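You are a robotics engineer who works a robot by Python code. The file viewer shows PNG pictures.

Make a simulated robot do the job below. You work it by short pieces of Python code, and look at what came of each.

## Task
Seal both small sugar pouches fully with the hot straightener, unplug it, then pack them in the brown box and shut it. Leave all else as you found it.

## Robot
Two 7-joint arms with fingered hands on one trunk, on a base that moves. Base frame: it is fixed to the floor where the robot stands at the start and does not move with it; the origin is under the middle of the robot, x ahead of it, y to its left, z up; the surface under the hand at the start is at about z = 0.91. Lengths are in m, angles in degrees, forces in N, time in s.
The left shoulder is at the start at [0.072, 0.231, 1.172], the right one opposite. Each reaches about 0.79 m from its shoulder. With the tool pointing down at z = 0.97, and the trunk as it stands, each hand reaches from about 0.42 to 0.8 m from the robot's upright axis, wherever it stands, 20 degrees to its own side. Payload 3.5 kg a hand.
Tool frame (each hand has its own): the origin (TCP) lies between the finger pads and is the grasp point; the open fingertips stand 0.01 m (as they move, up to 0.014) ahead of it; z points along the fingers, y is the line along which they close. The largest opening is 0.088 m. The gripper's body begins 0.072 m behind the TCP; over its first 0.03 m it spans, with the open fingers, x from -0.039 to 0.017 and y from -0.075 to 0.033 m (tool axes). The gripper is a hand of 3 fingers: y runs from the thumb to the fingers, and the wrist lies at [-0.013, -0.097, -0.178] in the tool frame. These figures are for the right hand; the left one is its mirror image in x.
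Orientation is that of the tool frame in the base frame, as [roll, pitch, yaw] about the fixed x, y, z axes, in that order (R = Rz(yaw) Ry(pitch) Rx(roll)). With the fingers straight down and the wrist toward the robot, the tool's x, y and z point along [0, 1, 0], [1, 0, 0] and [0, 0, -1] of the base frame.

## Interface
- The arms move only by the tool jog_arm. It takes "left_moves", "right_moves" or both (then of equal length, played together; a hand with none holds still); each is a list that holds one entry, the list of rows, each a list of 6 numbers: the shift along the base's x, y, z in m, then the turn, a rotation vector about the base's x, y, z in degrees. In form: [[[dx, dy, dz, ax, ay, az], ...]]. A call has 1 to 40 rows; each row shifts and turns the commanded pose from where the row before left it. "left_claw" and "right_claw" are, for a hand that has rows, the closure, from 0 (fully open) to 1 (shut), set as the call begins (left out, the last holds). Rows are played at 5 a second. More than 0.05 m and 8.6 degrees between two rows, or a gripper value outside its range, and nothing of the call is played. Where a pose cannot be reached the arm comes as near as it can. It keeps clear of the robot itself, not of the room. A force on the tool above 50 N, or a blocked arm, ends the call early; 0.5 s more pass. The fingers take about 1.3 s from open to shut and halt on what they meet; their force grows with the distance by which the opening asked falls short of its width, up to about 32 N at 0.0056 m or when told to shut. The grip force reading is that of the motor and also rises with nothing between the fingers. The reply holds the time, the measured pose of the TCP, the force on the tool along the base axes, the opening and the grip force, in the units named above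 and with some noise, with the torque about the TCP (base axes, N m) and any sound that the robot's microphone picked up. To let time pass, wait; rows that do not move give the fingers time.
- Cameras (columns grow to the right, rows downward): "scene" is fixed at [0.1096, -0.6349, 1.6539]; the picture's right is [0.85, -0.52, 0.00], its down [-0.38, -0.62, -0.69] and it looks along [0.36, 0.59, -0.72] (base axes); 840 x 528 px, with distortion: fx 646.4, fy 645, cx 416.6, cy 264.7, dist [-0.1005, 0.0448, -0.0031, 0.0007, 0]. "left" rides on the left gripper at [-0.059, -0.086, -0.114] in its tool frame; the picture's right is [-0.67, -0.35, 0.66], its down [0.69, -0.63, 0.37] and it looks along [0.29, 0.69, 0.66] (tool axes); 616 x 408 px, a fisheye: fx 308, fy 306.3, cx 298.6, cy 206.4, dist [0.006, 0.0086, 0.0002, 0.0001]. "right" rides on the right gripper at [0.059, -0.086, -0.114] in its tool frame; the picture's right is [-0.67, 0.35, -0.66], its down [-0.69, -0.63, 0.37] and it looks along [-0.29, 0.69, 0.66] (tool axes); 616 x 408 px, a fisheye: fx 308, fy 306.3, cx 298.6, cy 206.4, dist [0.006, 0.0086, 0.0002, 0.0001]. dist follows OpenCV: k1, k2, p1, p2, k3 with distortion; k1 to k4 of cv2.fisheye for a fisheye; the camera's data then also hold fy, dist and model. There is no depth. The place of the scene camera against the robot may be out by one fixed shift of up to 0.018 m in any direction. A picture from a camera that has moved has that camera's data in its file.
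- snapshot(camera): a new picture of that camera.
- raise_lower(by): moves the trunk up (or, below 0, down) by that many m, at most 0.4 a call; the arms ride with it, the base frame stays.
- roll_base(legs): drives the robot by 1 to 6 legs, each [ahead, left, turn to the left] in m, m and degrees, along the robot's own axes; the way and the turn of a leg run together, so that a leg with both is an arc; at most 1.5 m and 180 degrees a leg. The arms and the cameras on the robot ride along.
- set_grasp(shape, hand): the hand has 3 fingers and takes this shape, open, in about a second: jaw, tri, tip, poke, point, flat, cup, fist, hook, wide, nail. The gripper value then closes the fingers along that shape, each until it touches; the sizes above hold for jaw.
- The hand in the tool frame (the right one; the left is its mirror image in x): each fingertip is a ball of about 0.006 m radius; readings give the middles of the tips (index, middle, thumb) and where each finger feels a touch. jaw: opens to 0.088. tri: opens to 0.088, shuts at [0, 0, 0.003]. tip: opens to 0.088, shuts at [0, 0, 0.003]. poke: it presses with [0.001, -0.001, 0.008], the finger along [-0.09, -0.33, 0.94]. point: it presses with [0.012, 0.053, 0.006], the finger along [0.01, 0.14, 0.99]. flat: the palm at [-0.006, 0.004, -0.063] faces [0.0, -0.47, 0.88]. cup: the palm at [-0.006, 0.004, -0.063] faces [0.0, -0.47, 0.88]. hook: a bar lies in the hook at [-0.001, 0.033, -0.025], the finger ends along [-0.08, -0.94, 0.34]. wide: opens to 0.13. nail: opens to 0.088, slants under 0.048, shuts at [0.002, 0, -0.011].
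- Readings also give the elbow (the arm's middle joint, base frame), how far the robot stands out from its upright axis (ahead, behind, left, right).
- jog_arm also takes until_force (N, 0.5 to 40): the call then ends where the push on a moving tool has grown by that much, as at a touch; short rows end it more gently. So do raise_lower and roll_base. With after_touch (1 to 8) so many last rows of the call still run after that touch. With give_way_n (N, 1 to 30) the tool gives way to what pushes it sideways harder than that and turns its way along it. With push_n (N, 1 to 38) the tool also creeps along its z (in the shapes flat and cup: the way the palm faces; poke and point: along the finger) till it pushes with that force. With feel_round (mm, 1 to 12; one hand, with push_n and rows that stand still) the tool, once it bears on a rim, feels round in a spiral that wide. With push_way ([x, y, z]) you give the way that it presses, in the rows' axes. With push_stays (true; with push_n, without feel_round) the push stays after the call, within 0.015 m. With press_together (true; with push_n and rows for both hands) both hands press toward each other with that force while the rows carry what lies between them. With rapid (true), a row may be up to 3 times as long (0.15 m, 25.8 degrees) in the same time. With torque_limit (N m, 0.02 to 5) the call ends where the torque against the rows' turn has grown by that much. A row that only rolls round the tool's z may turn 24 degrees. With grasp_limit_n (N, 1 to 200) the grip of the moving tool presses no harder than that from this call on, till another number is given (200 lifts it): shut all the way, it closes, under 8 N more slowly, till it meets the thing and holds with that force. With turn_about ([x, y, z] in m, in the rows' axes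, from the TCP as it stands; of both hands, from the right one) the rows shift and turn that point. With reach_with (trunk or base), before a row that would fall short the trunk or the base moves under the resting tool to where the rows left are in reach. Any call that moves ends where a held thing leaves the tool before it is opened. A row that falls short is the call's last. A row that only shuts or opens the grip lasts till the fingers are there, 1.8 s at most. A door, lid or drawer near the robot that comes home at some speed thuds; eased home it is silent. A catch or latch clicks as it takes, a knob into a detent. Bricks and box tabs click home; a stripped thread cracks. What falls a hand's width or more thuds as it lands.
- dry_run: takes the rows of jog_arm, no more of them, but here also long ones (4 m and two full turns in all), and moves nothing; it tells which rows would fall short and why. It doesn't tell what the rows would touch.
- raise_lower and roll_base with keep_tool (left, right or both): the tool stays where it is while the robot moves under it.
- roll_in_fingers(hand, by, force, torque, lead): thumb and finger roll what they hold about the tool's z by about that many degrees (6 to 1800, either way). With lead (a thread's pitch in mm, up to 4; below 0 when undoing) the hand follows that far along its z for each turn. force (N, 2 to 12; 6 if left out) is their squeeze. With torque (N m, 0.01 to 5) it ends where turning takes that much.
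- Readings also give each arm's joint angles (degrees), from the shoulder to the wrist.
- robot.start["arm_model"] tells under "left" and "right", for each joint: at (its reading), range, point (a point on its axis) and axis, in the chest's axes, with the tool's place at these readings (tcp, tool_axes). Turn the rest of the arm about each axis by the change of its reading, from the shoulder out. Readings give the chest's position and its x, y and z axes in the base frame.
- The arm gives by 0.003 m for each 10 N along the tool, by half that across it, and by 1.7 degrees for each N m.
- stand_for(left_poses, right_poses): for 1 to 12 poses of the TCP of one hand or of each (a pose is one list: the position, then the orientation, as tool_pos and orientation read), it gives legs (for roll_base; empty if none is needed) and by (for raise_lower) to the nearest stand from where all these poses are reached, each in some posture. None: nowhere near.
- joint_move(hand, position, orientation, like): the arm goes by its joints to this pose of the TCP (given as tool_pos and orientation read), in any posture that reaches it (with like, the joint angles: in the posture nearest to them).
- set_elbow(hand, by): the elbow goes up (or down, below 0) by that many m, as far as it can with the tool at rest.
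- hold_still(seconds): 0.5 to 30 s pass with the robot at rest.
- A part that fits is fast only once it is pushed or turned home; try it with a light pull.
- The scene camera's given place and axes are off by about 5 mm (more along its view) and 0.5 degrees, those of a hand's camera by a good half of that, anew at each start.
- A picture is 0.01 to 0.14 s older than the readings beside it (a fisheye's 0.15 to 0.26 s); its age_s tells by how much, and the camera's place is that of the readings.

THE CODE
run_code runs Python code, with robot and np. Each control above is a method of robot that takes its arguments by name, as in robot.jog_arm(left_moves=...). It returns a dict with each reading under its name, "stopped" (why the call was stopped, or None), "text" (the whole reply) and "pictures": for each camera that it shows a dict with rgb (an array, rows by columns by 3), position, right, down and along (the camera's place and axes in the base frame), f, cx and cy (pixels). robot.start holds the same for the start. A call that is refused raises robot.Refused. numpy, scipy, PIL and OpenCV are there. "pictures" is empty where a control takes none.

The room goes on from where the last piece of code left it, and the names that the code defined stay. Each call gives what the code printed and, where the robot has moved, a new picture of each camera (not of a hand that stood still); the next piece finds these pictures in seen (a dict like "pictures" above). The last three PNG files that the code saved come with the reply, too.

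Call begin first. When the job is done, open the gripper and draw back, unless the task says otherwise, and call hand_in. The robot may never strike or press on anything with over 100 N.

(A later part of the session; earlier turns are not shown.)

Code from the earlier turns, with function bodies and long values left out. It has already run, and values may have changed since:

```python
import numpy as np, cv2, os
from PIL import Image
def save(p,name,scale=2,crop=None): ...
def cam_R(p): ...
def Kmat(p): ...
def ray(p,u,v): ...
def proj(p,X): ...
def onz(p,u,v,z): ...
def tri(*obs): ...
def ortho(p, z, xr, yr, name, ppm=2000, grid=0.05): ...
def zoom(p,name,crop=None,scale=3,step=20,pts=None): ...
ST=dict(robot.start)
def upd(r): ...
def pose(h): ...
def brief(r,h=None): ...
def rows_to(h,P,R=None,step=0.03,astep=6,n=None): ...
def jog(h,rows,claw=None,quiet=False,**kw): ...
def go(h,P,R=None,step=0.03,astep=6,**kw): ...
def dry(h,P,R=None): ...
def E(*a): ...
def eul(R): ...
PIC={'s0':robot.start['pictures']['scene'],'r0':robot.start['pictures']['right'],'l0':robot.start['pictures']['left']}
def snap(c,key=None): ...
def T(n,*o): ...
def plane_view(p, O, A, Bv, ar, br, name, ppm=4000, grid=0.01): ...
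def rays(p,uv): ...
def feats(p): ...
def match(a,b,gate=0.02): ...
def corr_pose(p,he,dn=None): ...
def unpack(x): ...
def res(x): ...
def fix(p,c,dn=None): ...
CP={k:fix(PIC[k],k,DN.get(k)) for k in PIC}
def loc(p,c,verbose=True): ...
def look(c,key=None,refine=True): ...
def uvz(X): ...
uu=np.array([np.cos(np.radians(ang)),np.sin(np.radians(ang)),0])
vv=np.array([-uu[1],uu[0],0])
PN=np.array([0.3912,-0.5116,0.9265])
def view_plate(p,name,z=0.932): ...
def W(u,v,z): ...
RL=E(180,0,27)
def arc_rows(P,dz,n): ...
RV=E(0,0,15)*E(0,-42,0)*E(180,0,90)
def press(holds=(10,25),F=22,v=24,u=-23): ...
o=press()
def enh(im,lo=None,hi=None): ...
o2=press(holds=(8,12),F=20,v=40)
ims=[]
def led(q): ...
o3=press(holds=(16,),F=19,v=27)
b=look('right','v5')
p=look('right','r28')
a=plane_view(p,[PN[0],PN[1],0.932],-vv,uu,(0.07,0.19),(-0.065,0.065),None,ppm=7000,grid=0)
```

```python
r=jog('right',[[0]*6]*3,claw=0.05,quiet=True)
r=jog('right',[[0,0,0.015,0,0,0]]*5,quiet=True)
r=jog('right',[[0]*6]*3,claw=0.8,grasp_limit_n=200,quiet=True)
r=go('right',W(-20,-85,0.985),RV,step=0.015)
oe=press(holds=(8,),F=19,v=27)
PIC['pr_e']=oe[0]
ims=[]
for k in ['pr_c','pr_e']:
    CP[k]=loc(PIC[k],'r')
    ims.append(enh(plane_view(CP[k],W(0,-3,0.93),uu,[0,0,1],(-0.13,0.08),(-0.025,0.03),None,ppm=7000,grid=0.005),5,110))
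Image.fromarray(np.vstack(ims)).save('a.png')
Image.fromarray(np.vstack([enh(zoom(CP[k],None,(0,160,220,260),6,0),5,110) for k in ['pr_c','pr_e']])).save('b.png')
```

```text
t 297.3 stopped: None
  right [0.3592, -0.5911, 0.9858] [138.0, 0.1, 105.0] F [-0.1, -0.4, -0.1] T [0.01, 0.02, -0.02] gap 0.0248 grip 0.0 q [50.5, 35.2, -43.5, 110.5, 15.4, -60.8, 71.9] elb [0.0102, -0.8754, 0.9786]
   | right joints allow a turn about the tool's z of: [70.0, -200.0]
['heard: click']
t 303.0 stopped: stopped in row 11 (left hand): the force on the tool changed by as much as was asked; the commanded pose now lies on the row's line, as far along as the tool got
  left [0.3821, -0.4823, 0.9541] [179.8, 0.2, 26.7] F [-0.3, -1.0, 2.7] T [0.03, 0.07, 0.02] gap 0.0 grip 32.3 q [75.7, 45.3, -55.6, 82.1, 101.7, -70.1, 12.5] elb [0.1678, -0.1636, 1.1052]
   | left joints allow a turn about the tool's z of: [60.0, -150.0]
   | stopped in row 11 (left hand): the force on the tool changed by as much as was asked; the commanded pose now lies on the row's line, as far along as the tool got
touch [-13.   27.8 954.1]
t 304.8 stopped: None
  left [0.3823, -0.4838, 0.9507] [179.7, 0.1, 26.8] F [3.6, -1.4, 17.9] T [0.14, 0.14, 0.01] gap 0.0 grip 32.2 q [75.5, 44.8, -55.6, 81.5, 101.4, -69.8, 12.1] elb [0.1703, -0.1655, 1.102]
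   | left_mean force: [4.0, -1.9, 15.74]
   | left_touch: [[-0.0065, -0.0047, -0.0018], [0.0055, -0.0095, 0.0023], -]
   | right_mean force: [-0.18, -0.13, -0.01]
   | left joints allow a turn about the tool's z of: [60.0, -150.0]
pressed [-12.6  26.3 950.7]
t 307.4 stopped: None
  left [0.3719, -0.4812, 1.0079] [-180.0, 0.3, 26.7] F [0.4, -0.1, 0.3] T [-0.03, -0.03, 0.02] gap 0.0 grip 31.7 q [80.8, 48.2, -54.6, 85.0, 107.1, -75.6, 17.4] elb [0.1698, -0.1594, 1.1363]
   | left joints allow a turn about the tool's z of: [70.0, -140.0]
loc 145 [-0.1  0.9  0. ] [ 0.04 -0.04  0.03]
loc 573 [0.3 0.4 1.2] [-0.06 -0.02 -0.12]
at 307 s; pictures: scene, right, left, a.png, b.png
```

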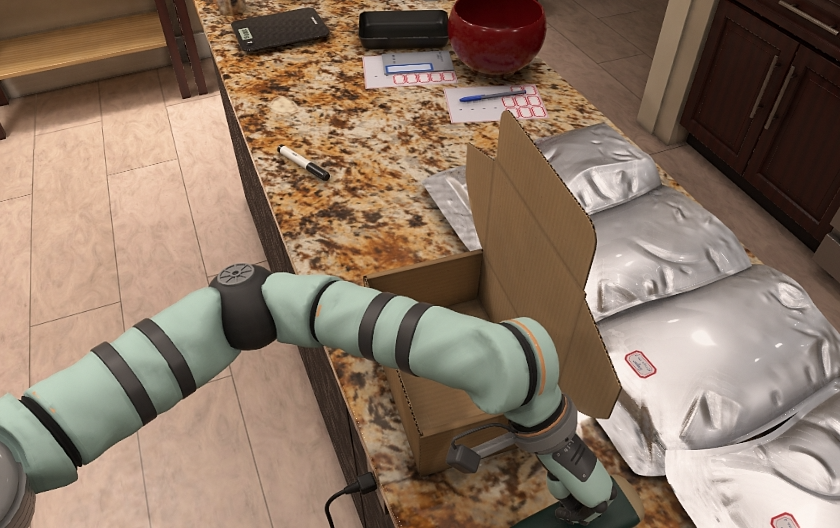

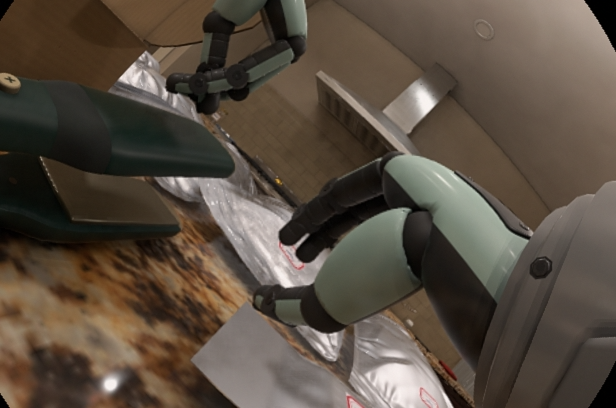

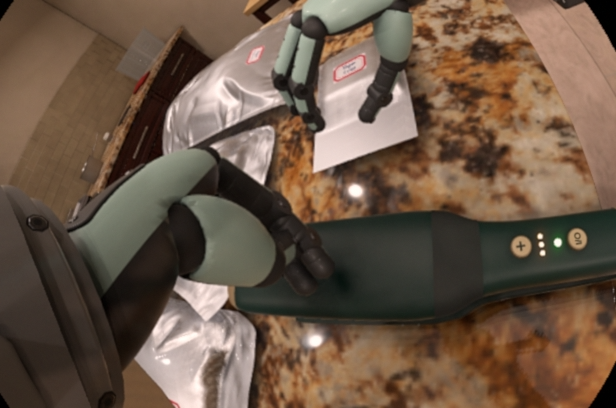

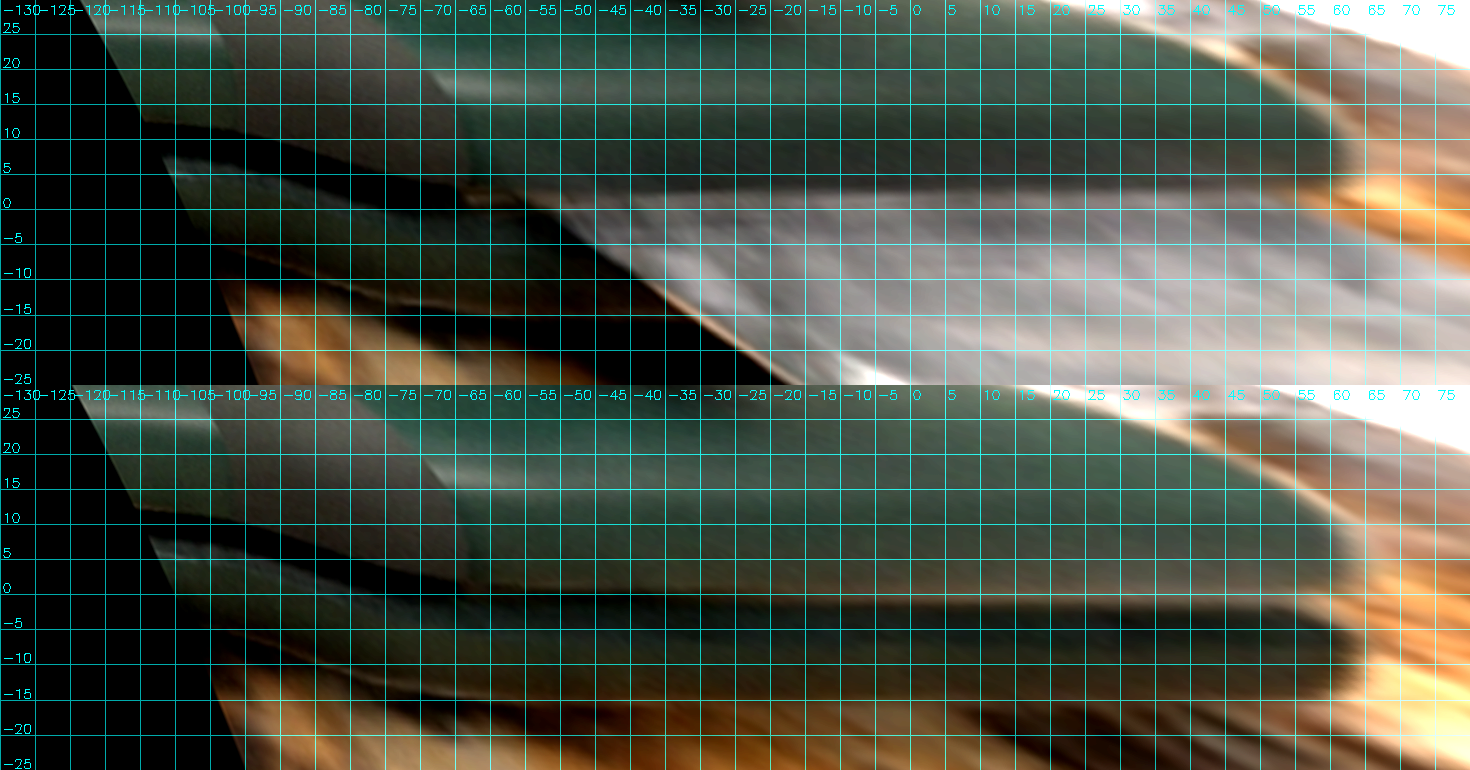

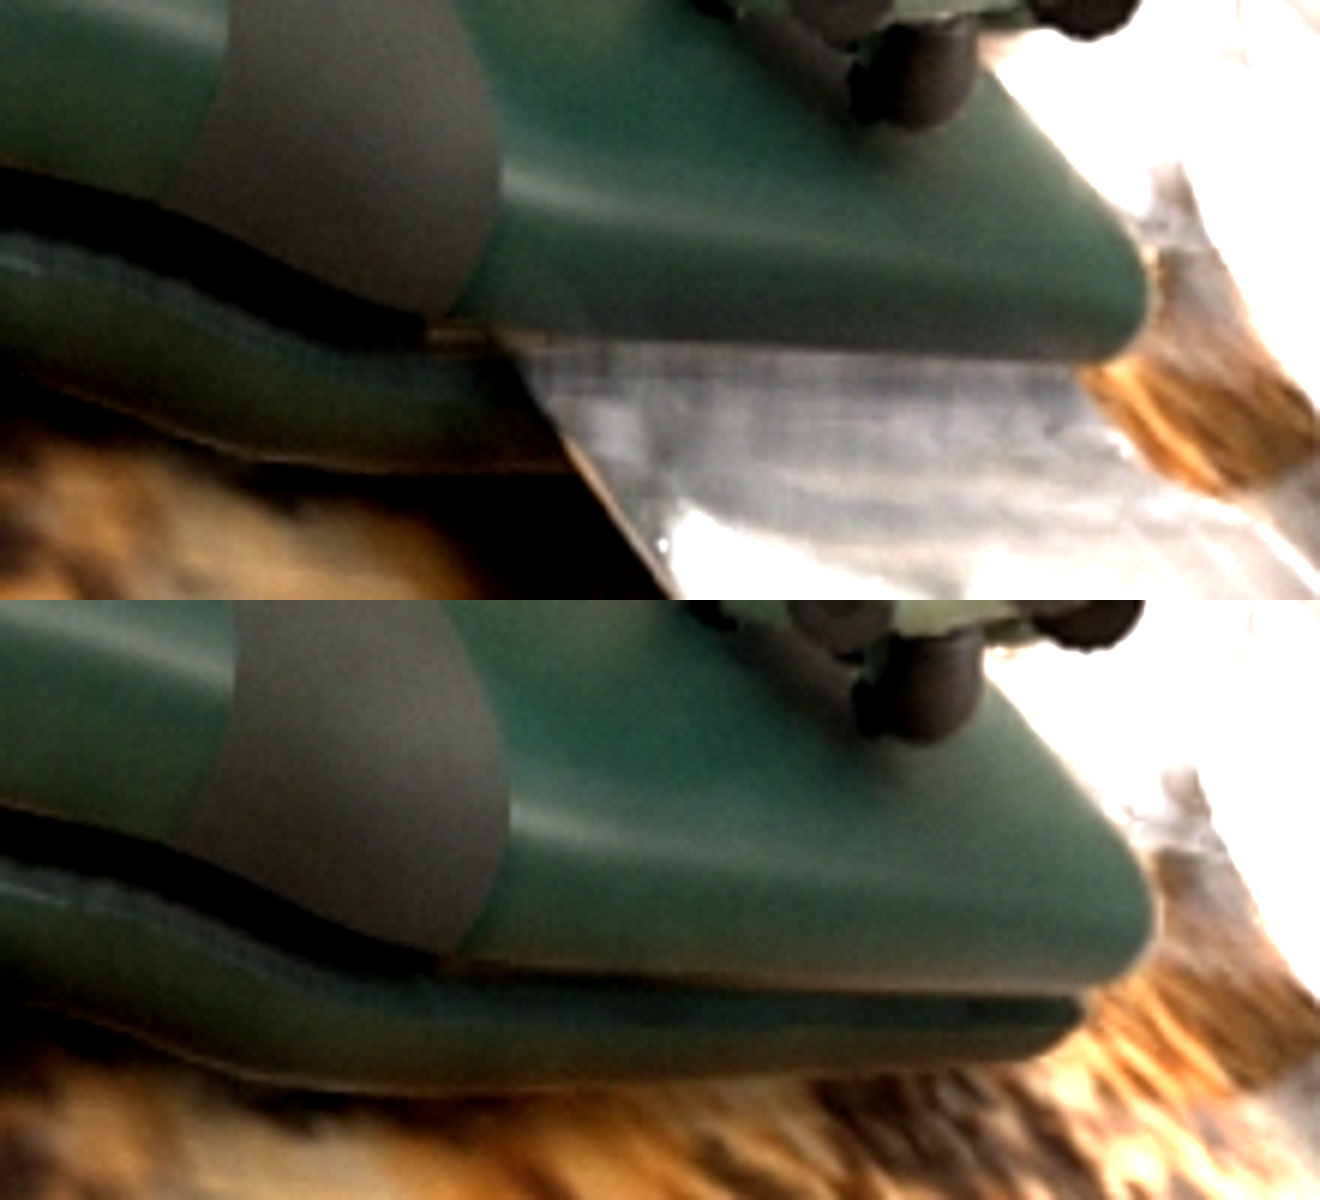

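```python
for k in ['pr_a','pr_b']: CP[k]=loc(PIC[k],'r')
ims=[]
for k in ['v5','pr_c','pr_b']:
    ims.append(enh(plane_view(CP[k],W(-52.5,0,0.93),-vv,[0,0,1],(-0.055,0.135),(-0.024,0.024),None,ppm=8000,grid=0.005),5,200))
Image.fromarray(np.vstack(ims)).save('a.png')
```

```text
loc 161 [ 2.   0.1 -0.1] [ 0.01 -0.05 -0.02]
loc 142 [ 0.   1.1 -0.2] [ 0.02  0.04 -0.02]
at 307 s; pictures: a.png
```

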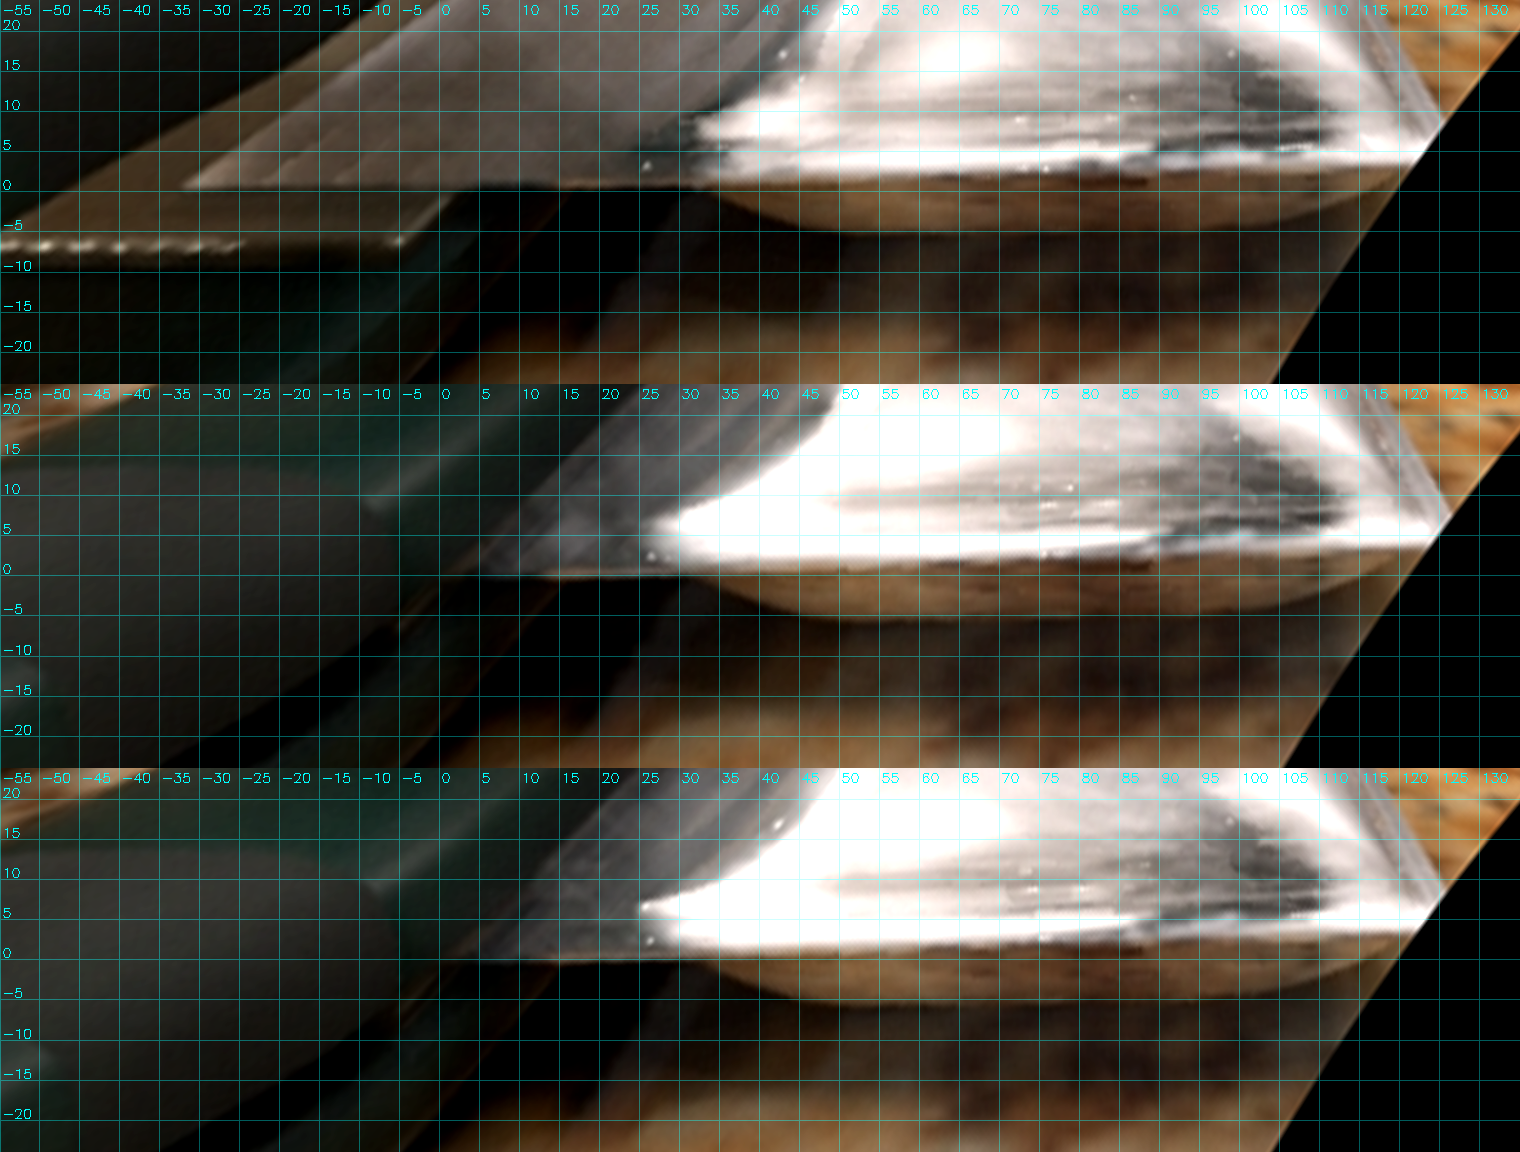

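```python
r=go('left',W(-23,30,1.03),RL,step=0.01,quiet=True)
r=go('right',W(-5,-170,1.005),E(180,0,82.1),step=0.02,quiet=True)
r=jog('right',[[0]*6]*4,claw=0.0,quiet=True)
r=go('right',W(3,-192,0.965),E(180,0,83),step=0.01,quiet=True)
p=look('right','r29')
plane_view(p,[PN[0],PN[1],0.932],-vv,uu,(0.06,0.26),(-0.08,0.08),'a.png',ppm=5000)
```

```text
loc 1227 [-0.6  0.4  2. ] [-0.05 -0.01  0.  ]
at 314 s; pictures: scene, right, left, a.png
```

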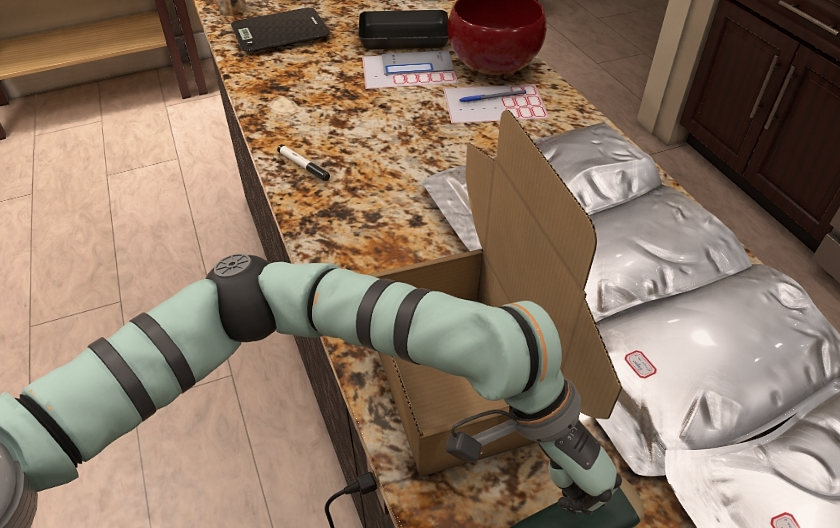

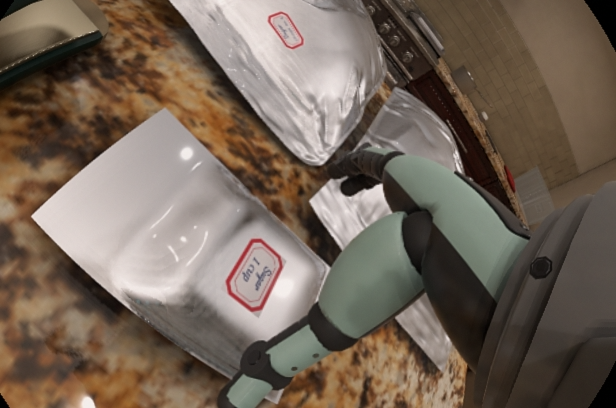

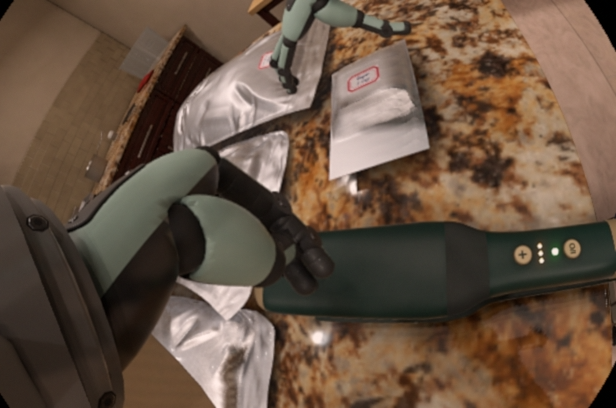

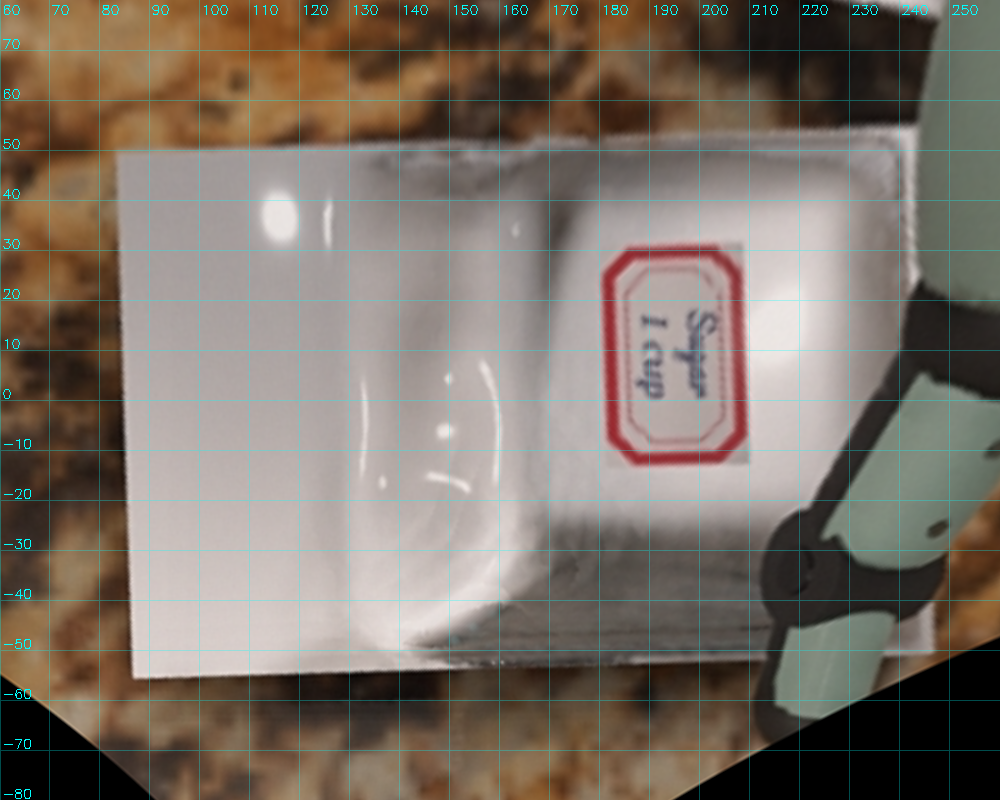

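```python
r=go('right',W(2.5,-189,0.925),E(180,0,83.9),step=0.006,quiet=True)
r=jog('right',[[0]*6]*5,claw=0.35,grasp_limit_n=6,quiet=True)
r=jog('right',[np.r_[(vv*0.088+uu*0.0005)/16,0,0,-1.8/16]]*16,until_force=5)
p=look('right','r30');view_plate(p,'a.png')
```

```text
t 321.5 stopped: None
  right [0.3795, -0.6105, 0.9252] [-180.0, -0.1, 82.5] F [-0.8, -0.8, 1.8] T [0.0, 0.15, 0.04] gap 0.1024 grip 5.8 q [66.7, 22.4, -40.2, 82.7, 59.9, -105.4, 84.2] elb [0.0778, -0.7992, 1.0267]
   | right_touch: [[0.0045, 0.0505, -0.0052], [-0.01, 0.05, -0.0049], [-0.002, -0.054, -0.0067]]
   | right joints allow a turn about the tool's z of: [50.0, -100.0]
loc 689 [ 0.6 -0.9 -0.9] [-0.09 -0.02 -0.01]
at 322 s; pictures: scene, right, a.png
```

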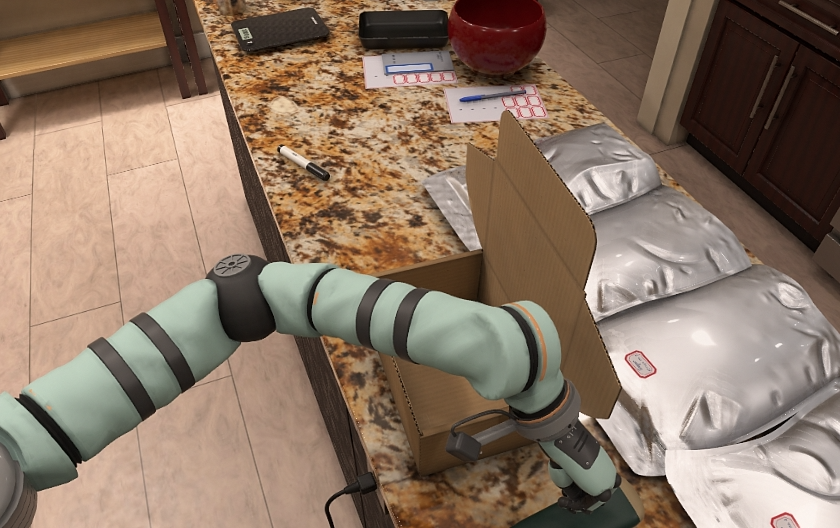

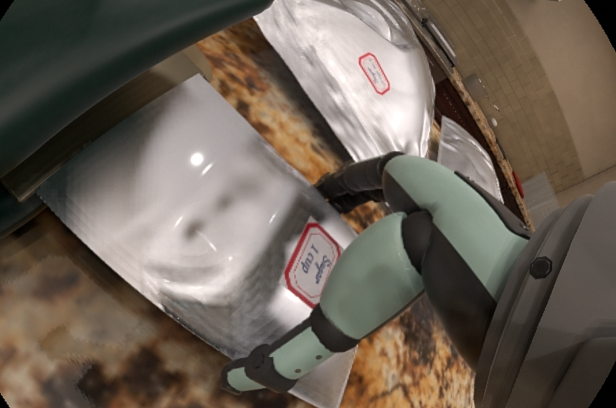

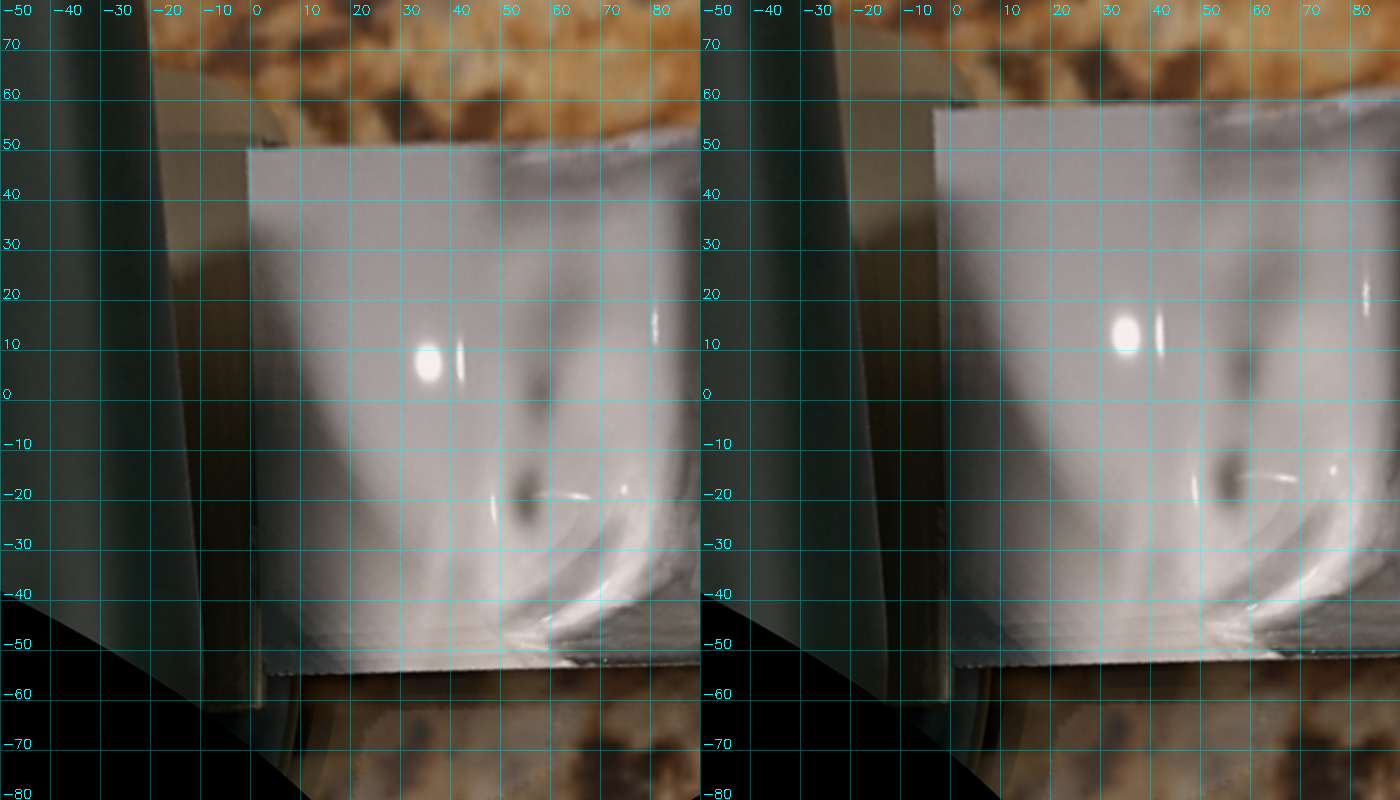

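```python
r=jog('right',[np.r_[(vv*0.040)/12,0,0,-1.3/12]]*12,until_force=5)
r=jog('right',[[0]*6]*3,claw=0.05,quiet=True)
r=jog('right',[np.r_[-vv*0.005+[0,0,0.015],0,0,0]]*5,quiet=True)
r=jog('right',[[0]*6]*3,claw=0.8,grasp_limit_n=200,quiet=True)
r=go('right',W(-20,-85,0.985),RV,step=0.015,quiet=True)
a=look('right','v6')
Image.fromarray(enh(plane_view(a,W(0,0,0.932),-vv,uu,(-0.06,0.06),(-0.075,0.075),None,ppm=6000,grid=0.01),5,200)).save('a.png')
```

```text
t 324.3 stopped: None
  right [0.385, -0.5723, 0.9282] [179.7, 0.2, 81.0] F [0.8, -1.9, 5.5] T [0.07, 0.01, 0.02] gap 0.0984 grip 5.9 q [70.4, 17.1, -42.9, 77.2, 58.0, -105.8, 88.4] elb [0.0882, -0.7651, 1.0334]
   | right_touch: [[0.0045, 0.0484, -0.0047], [-0.0098, 0.0488, -0.0046], [0.0, -0.0552, -0.0049]]
   | right joints allow a turn about the tool's z of: [30.0, -100.0]
loc 187 [5.9 1.2 2.8] [ 0.13  1.44 -0.93]
at 333 s; pictures: scene, right, a.png
```

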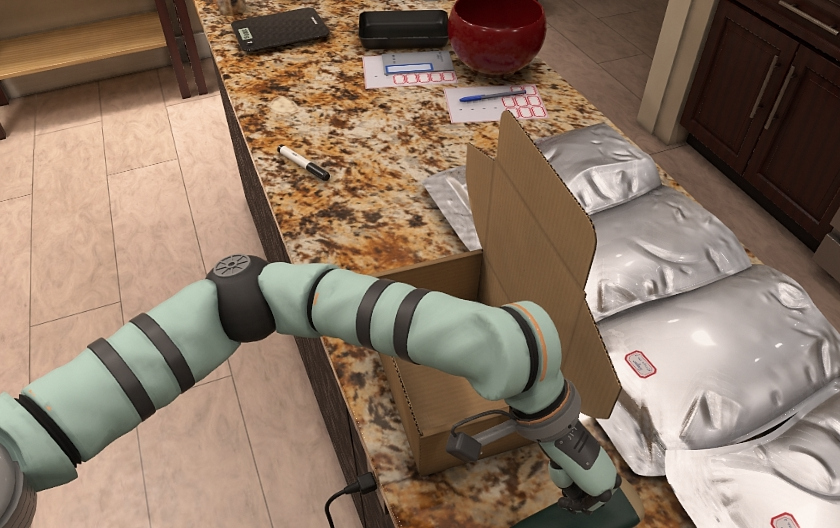

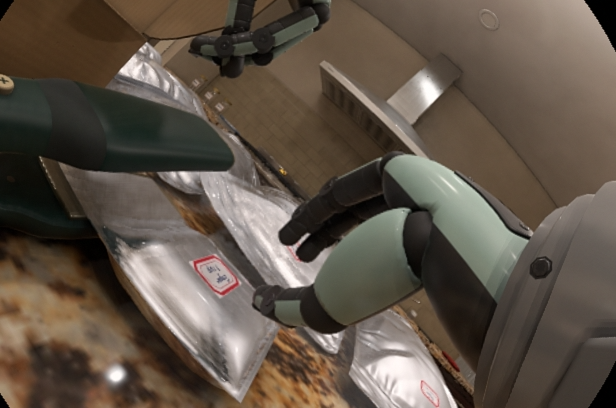

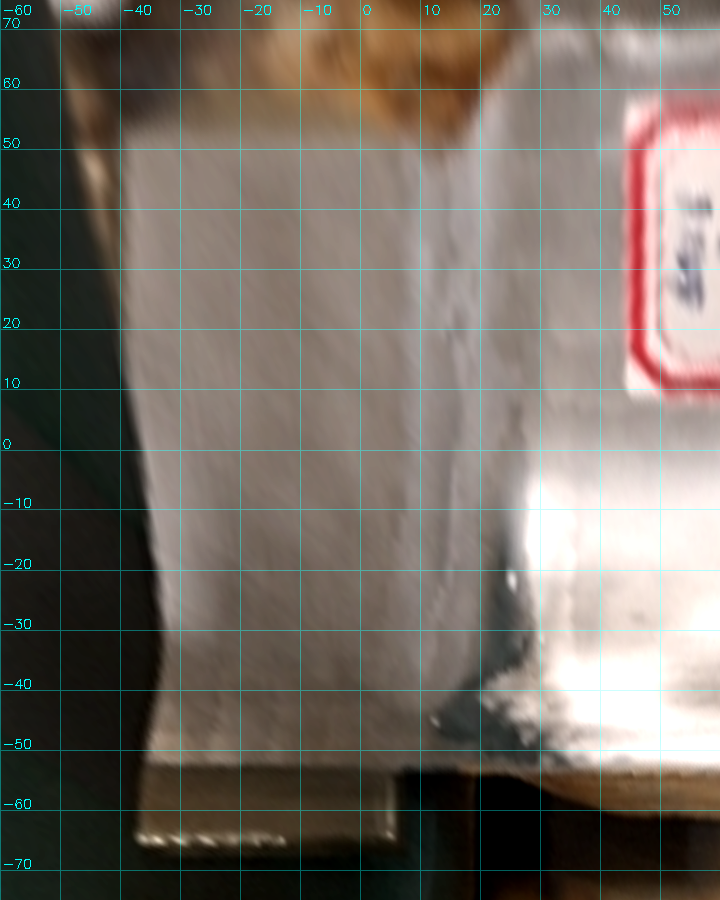

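```python
o4=press(holds=(30,),F=28,v=27,u=-18)
b=look('right','v7')
zoom(o4[0],'a.png',(0,120,280,408),4);zoom(b,'b.png',(0,120,280,408),4)
```

```text
['heard: click']
t 338.0 stopped: stopped in row 10 (left hand): the force on the tool changed by as much as was asked; the commanded pose now lies on the row's line, as far along as the tool got
  left [0.3853, -0.4843, 0.9551] [179.7, -0.1, 26.8] F [0.7, -0.4, 4.7] T [0.02, 0.03, 0.01] gap 0.0 grip 31.6 q [76.0, 44.3, -55.1, 80.5, 101.7, -70.6, 11.8] elb [0.1676, -0.1678, 1.1071]
   | left_touch: [-, [0.0049, -0.0061, 0.0023], -]
   | left joints allow a turn about the tool's z of: [60.0, -150.0]
   | stopped in row 10 (left hand): the force on the tool changed by as much as was asked; the commanded pose now lies on the row's line, as far along as the tool got
touch [ -9.6  26.2 955.1]
t 344.4 stopped: None
  left [0.3865, -0.4852, 0.9523] [179.6, -0.2, 26.9] F [8.1, -2.2, 29.3] T [0.23, 0.25, -0.01] gap 0.0 grip 32.3 q [75.7, 43.7, -55.1, 79.5, 101.2, -70.0, 11.1] elb [0.1727, -0.1724, 1.1024]
   | left_mean force: [6.02, -2.59, 26.55]
   | left_touch: [[-0.006, -0.0084, -0.0018], [0.0064, -0.01, 0.0005], -]
   | right_mean force: [0.04, 0.04, 0.07]
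   | left joints allow a turn about the tool's z of: [60.0, -150.0]
pressed [ -8.3  25.5 952.3]
t 347.0 stopped: None
  left [0.3787, -0.4824, 1.0042] [179.6, -0.1, 26.9] F [-0.3, -0.3, -0.3] T [-0.02, 0.0, 0.02] gap 0.0 grip 31.8 q [80.2, 47.1, -54.2, 83.7, 105.9, -75.2, 16.4] elb [0.1698, -0.162, 1.133]
   | left joints allow a turn about the tool's z of: [60.0, -140.0]
loc 180 [0.4 0.8 0.2] [0.01 0.01 0.1 ]
at 347 s; pictures: scene, left, a.png, b.png
```

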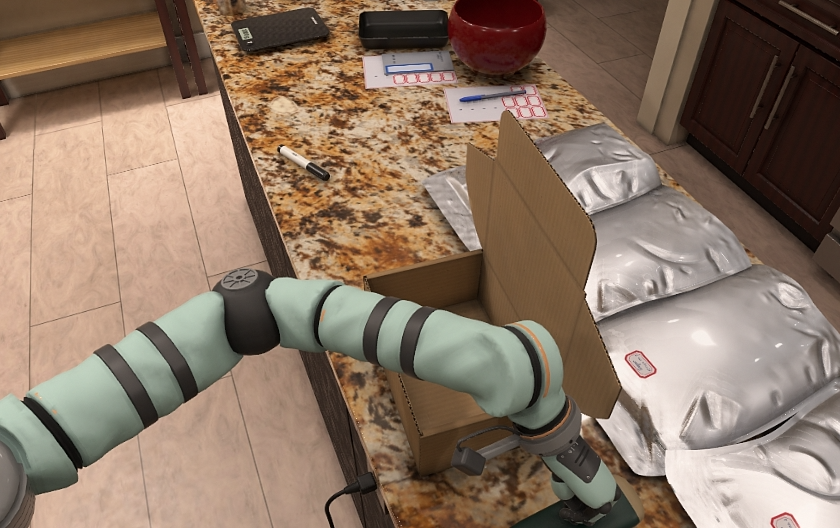

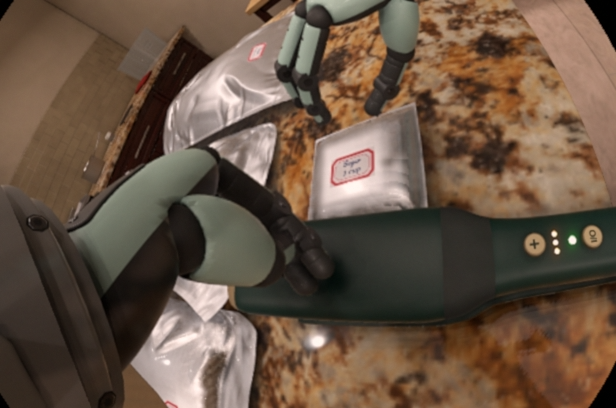

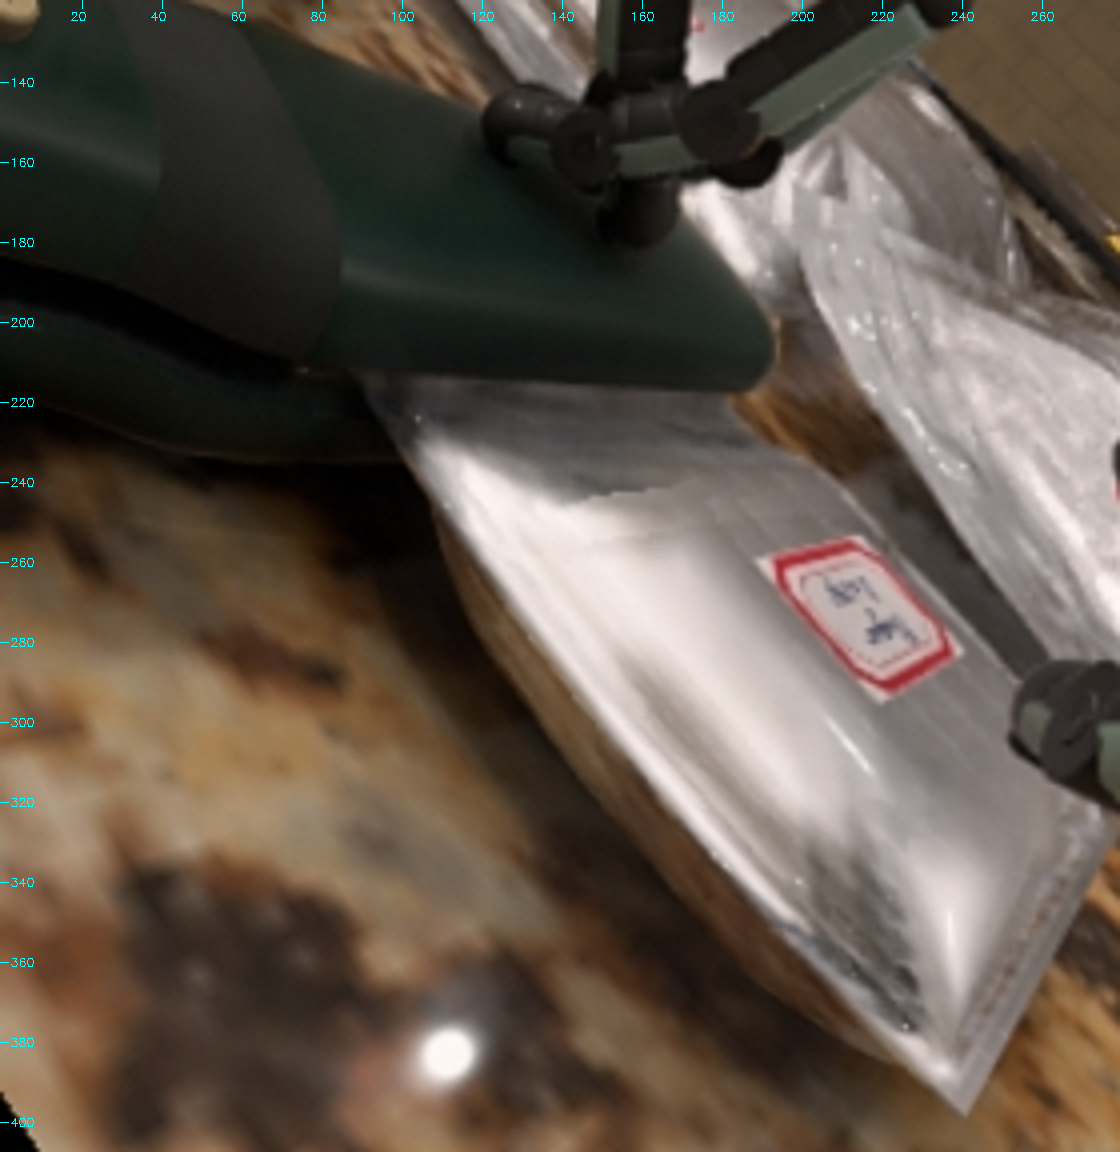

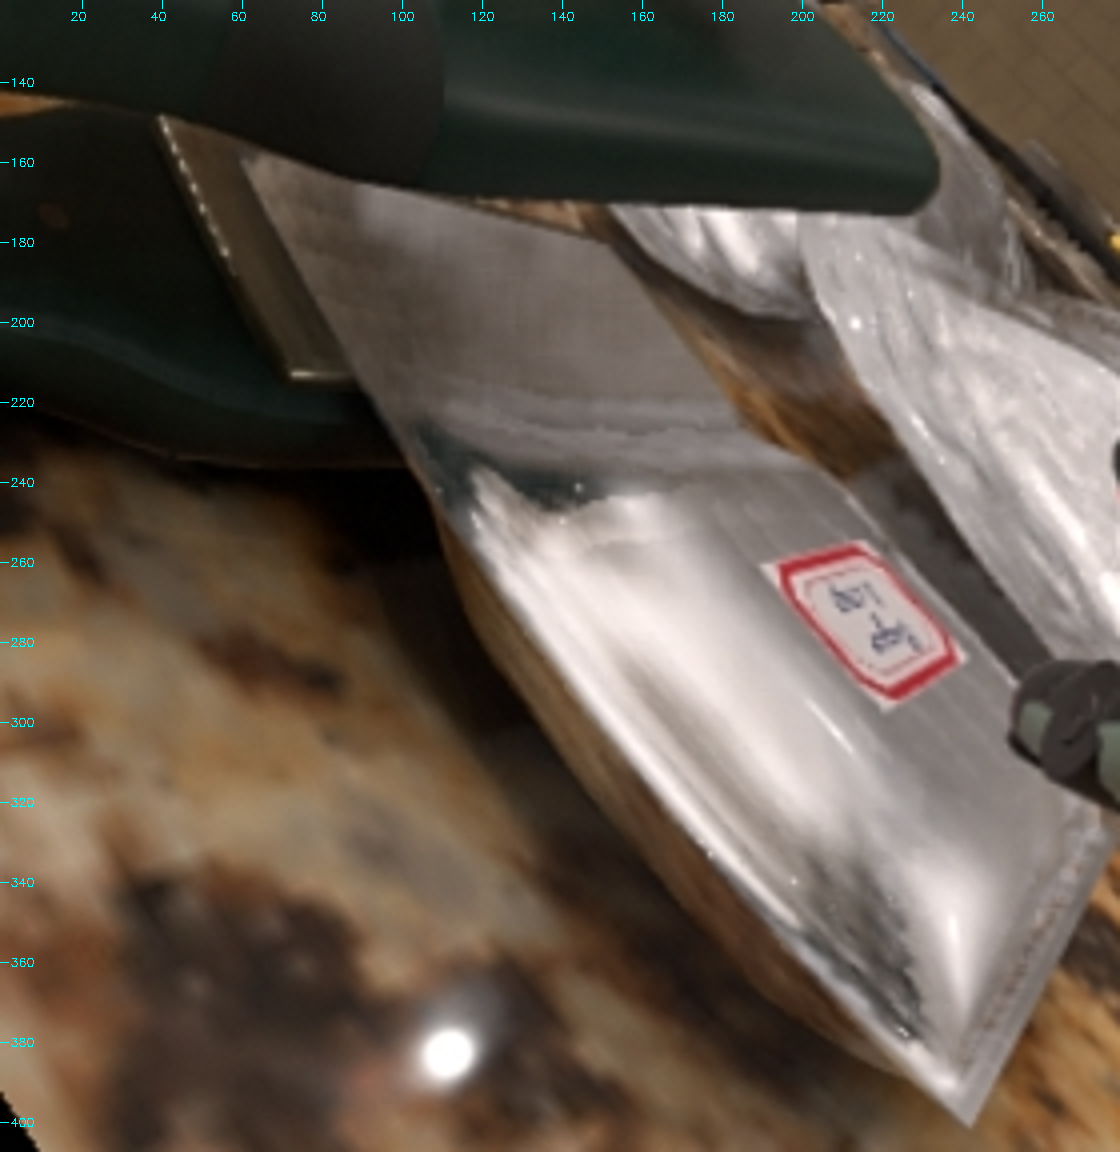

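```python
PIC['pr_d']=o4[0]
r=go('left',W(-23,30,1.03),RL,step=0.01,quiet=True)
r=go('right',W(-5,-90,1.005),E(180,0,82.1),step=0.015,quiet=True)
r=jog('right',[[0]*6]*4,claw=0.0,quiet=True)
r=go('right',W(2.5,-68,0.97),E(180,0,82.1),step=0.01,quiet=True)
r=go('right',W(2.5,-68,0.925),E(180,0,82.1),step=0.006,until_force=4,quiet=True)
r=jog('right',[[0]*6]*5,claw=0.35,grasp_limit_n=6,quiet=True)
r=jog('right',[np.r_[-vv*0.006,0,0,0]]*22,until_force=5)
p=look('right','r31')
a=plane_view(p,[PN[0],PN[1],0.932],-vv,uu,(0.07,0.19),(-0.065,0.065),None,ppm=7000,grid=0)
Image.fromarray(np.hstack([a,enh(a,130,230)])).save('a.png')
plane_view(CP['r2'],[PN[0],PN[1],0.910],-vv,uu,(-0.05,0.62),(-0.24,0.16),'b.png',ppm=2300,grid=0.02)
plane_view(CP['l2'],[PN[0],PN[1],0.932],-vv,uu,(-0.05,0.62),(-0.24,0.16),'c.png',ppm=2300,grid=0.02)
```

```text
t 361.8 stopped: stopped in row 13 (right hand): the held thing left the tool; the commanded pose is now the measured one
  right [0.3752, -0.6445, 0.9254] [-179.9, -0.1, 82.1] F [-0.6, 0.2, 0.5] T [0.01, 0.05, -0.01] gap 0.0944 grip 5.7 q [64.1, 26.9, -38.6, 86.3, 61.5, -105.1, 82.6] elb [0.0668, -0.8243, 1.0207]
   | right joints allow a turn about the tool's z of: [70.0, -100.0]
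   | stopped in row 13 (right hand): the held thing left the tool; the commanded pose is now the measured one
loc 888 [0.5 0.2 0.1] [ 0.1  -0.06  0.02]
at 362 s; pictures: scene, right, left, a.png, b.png, c.png
```

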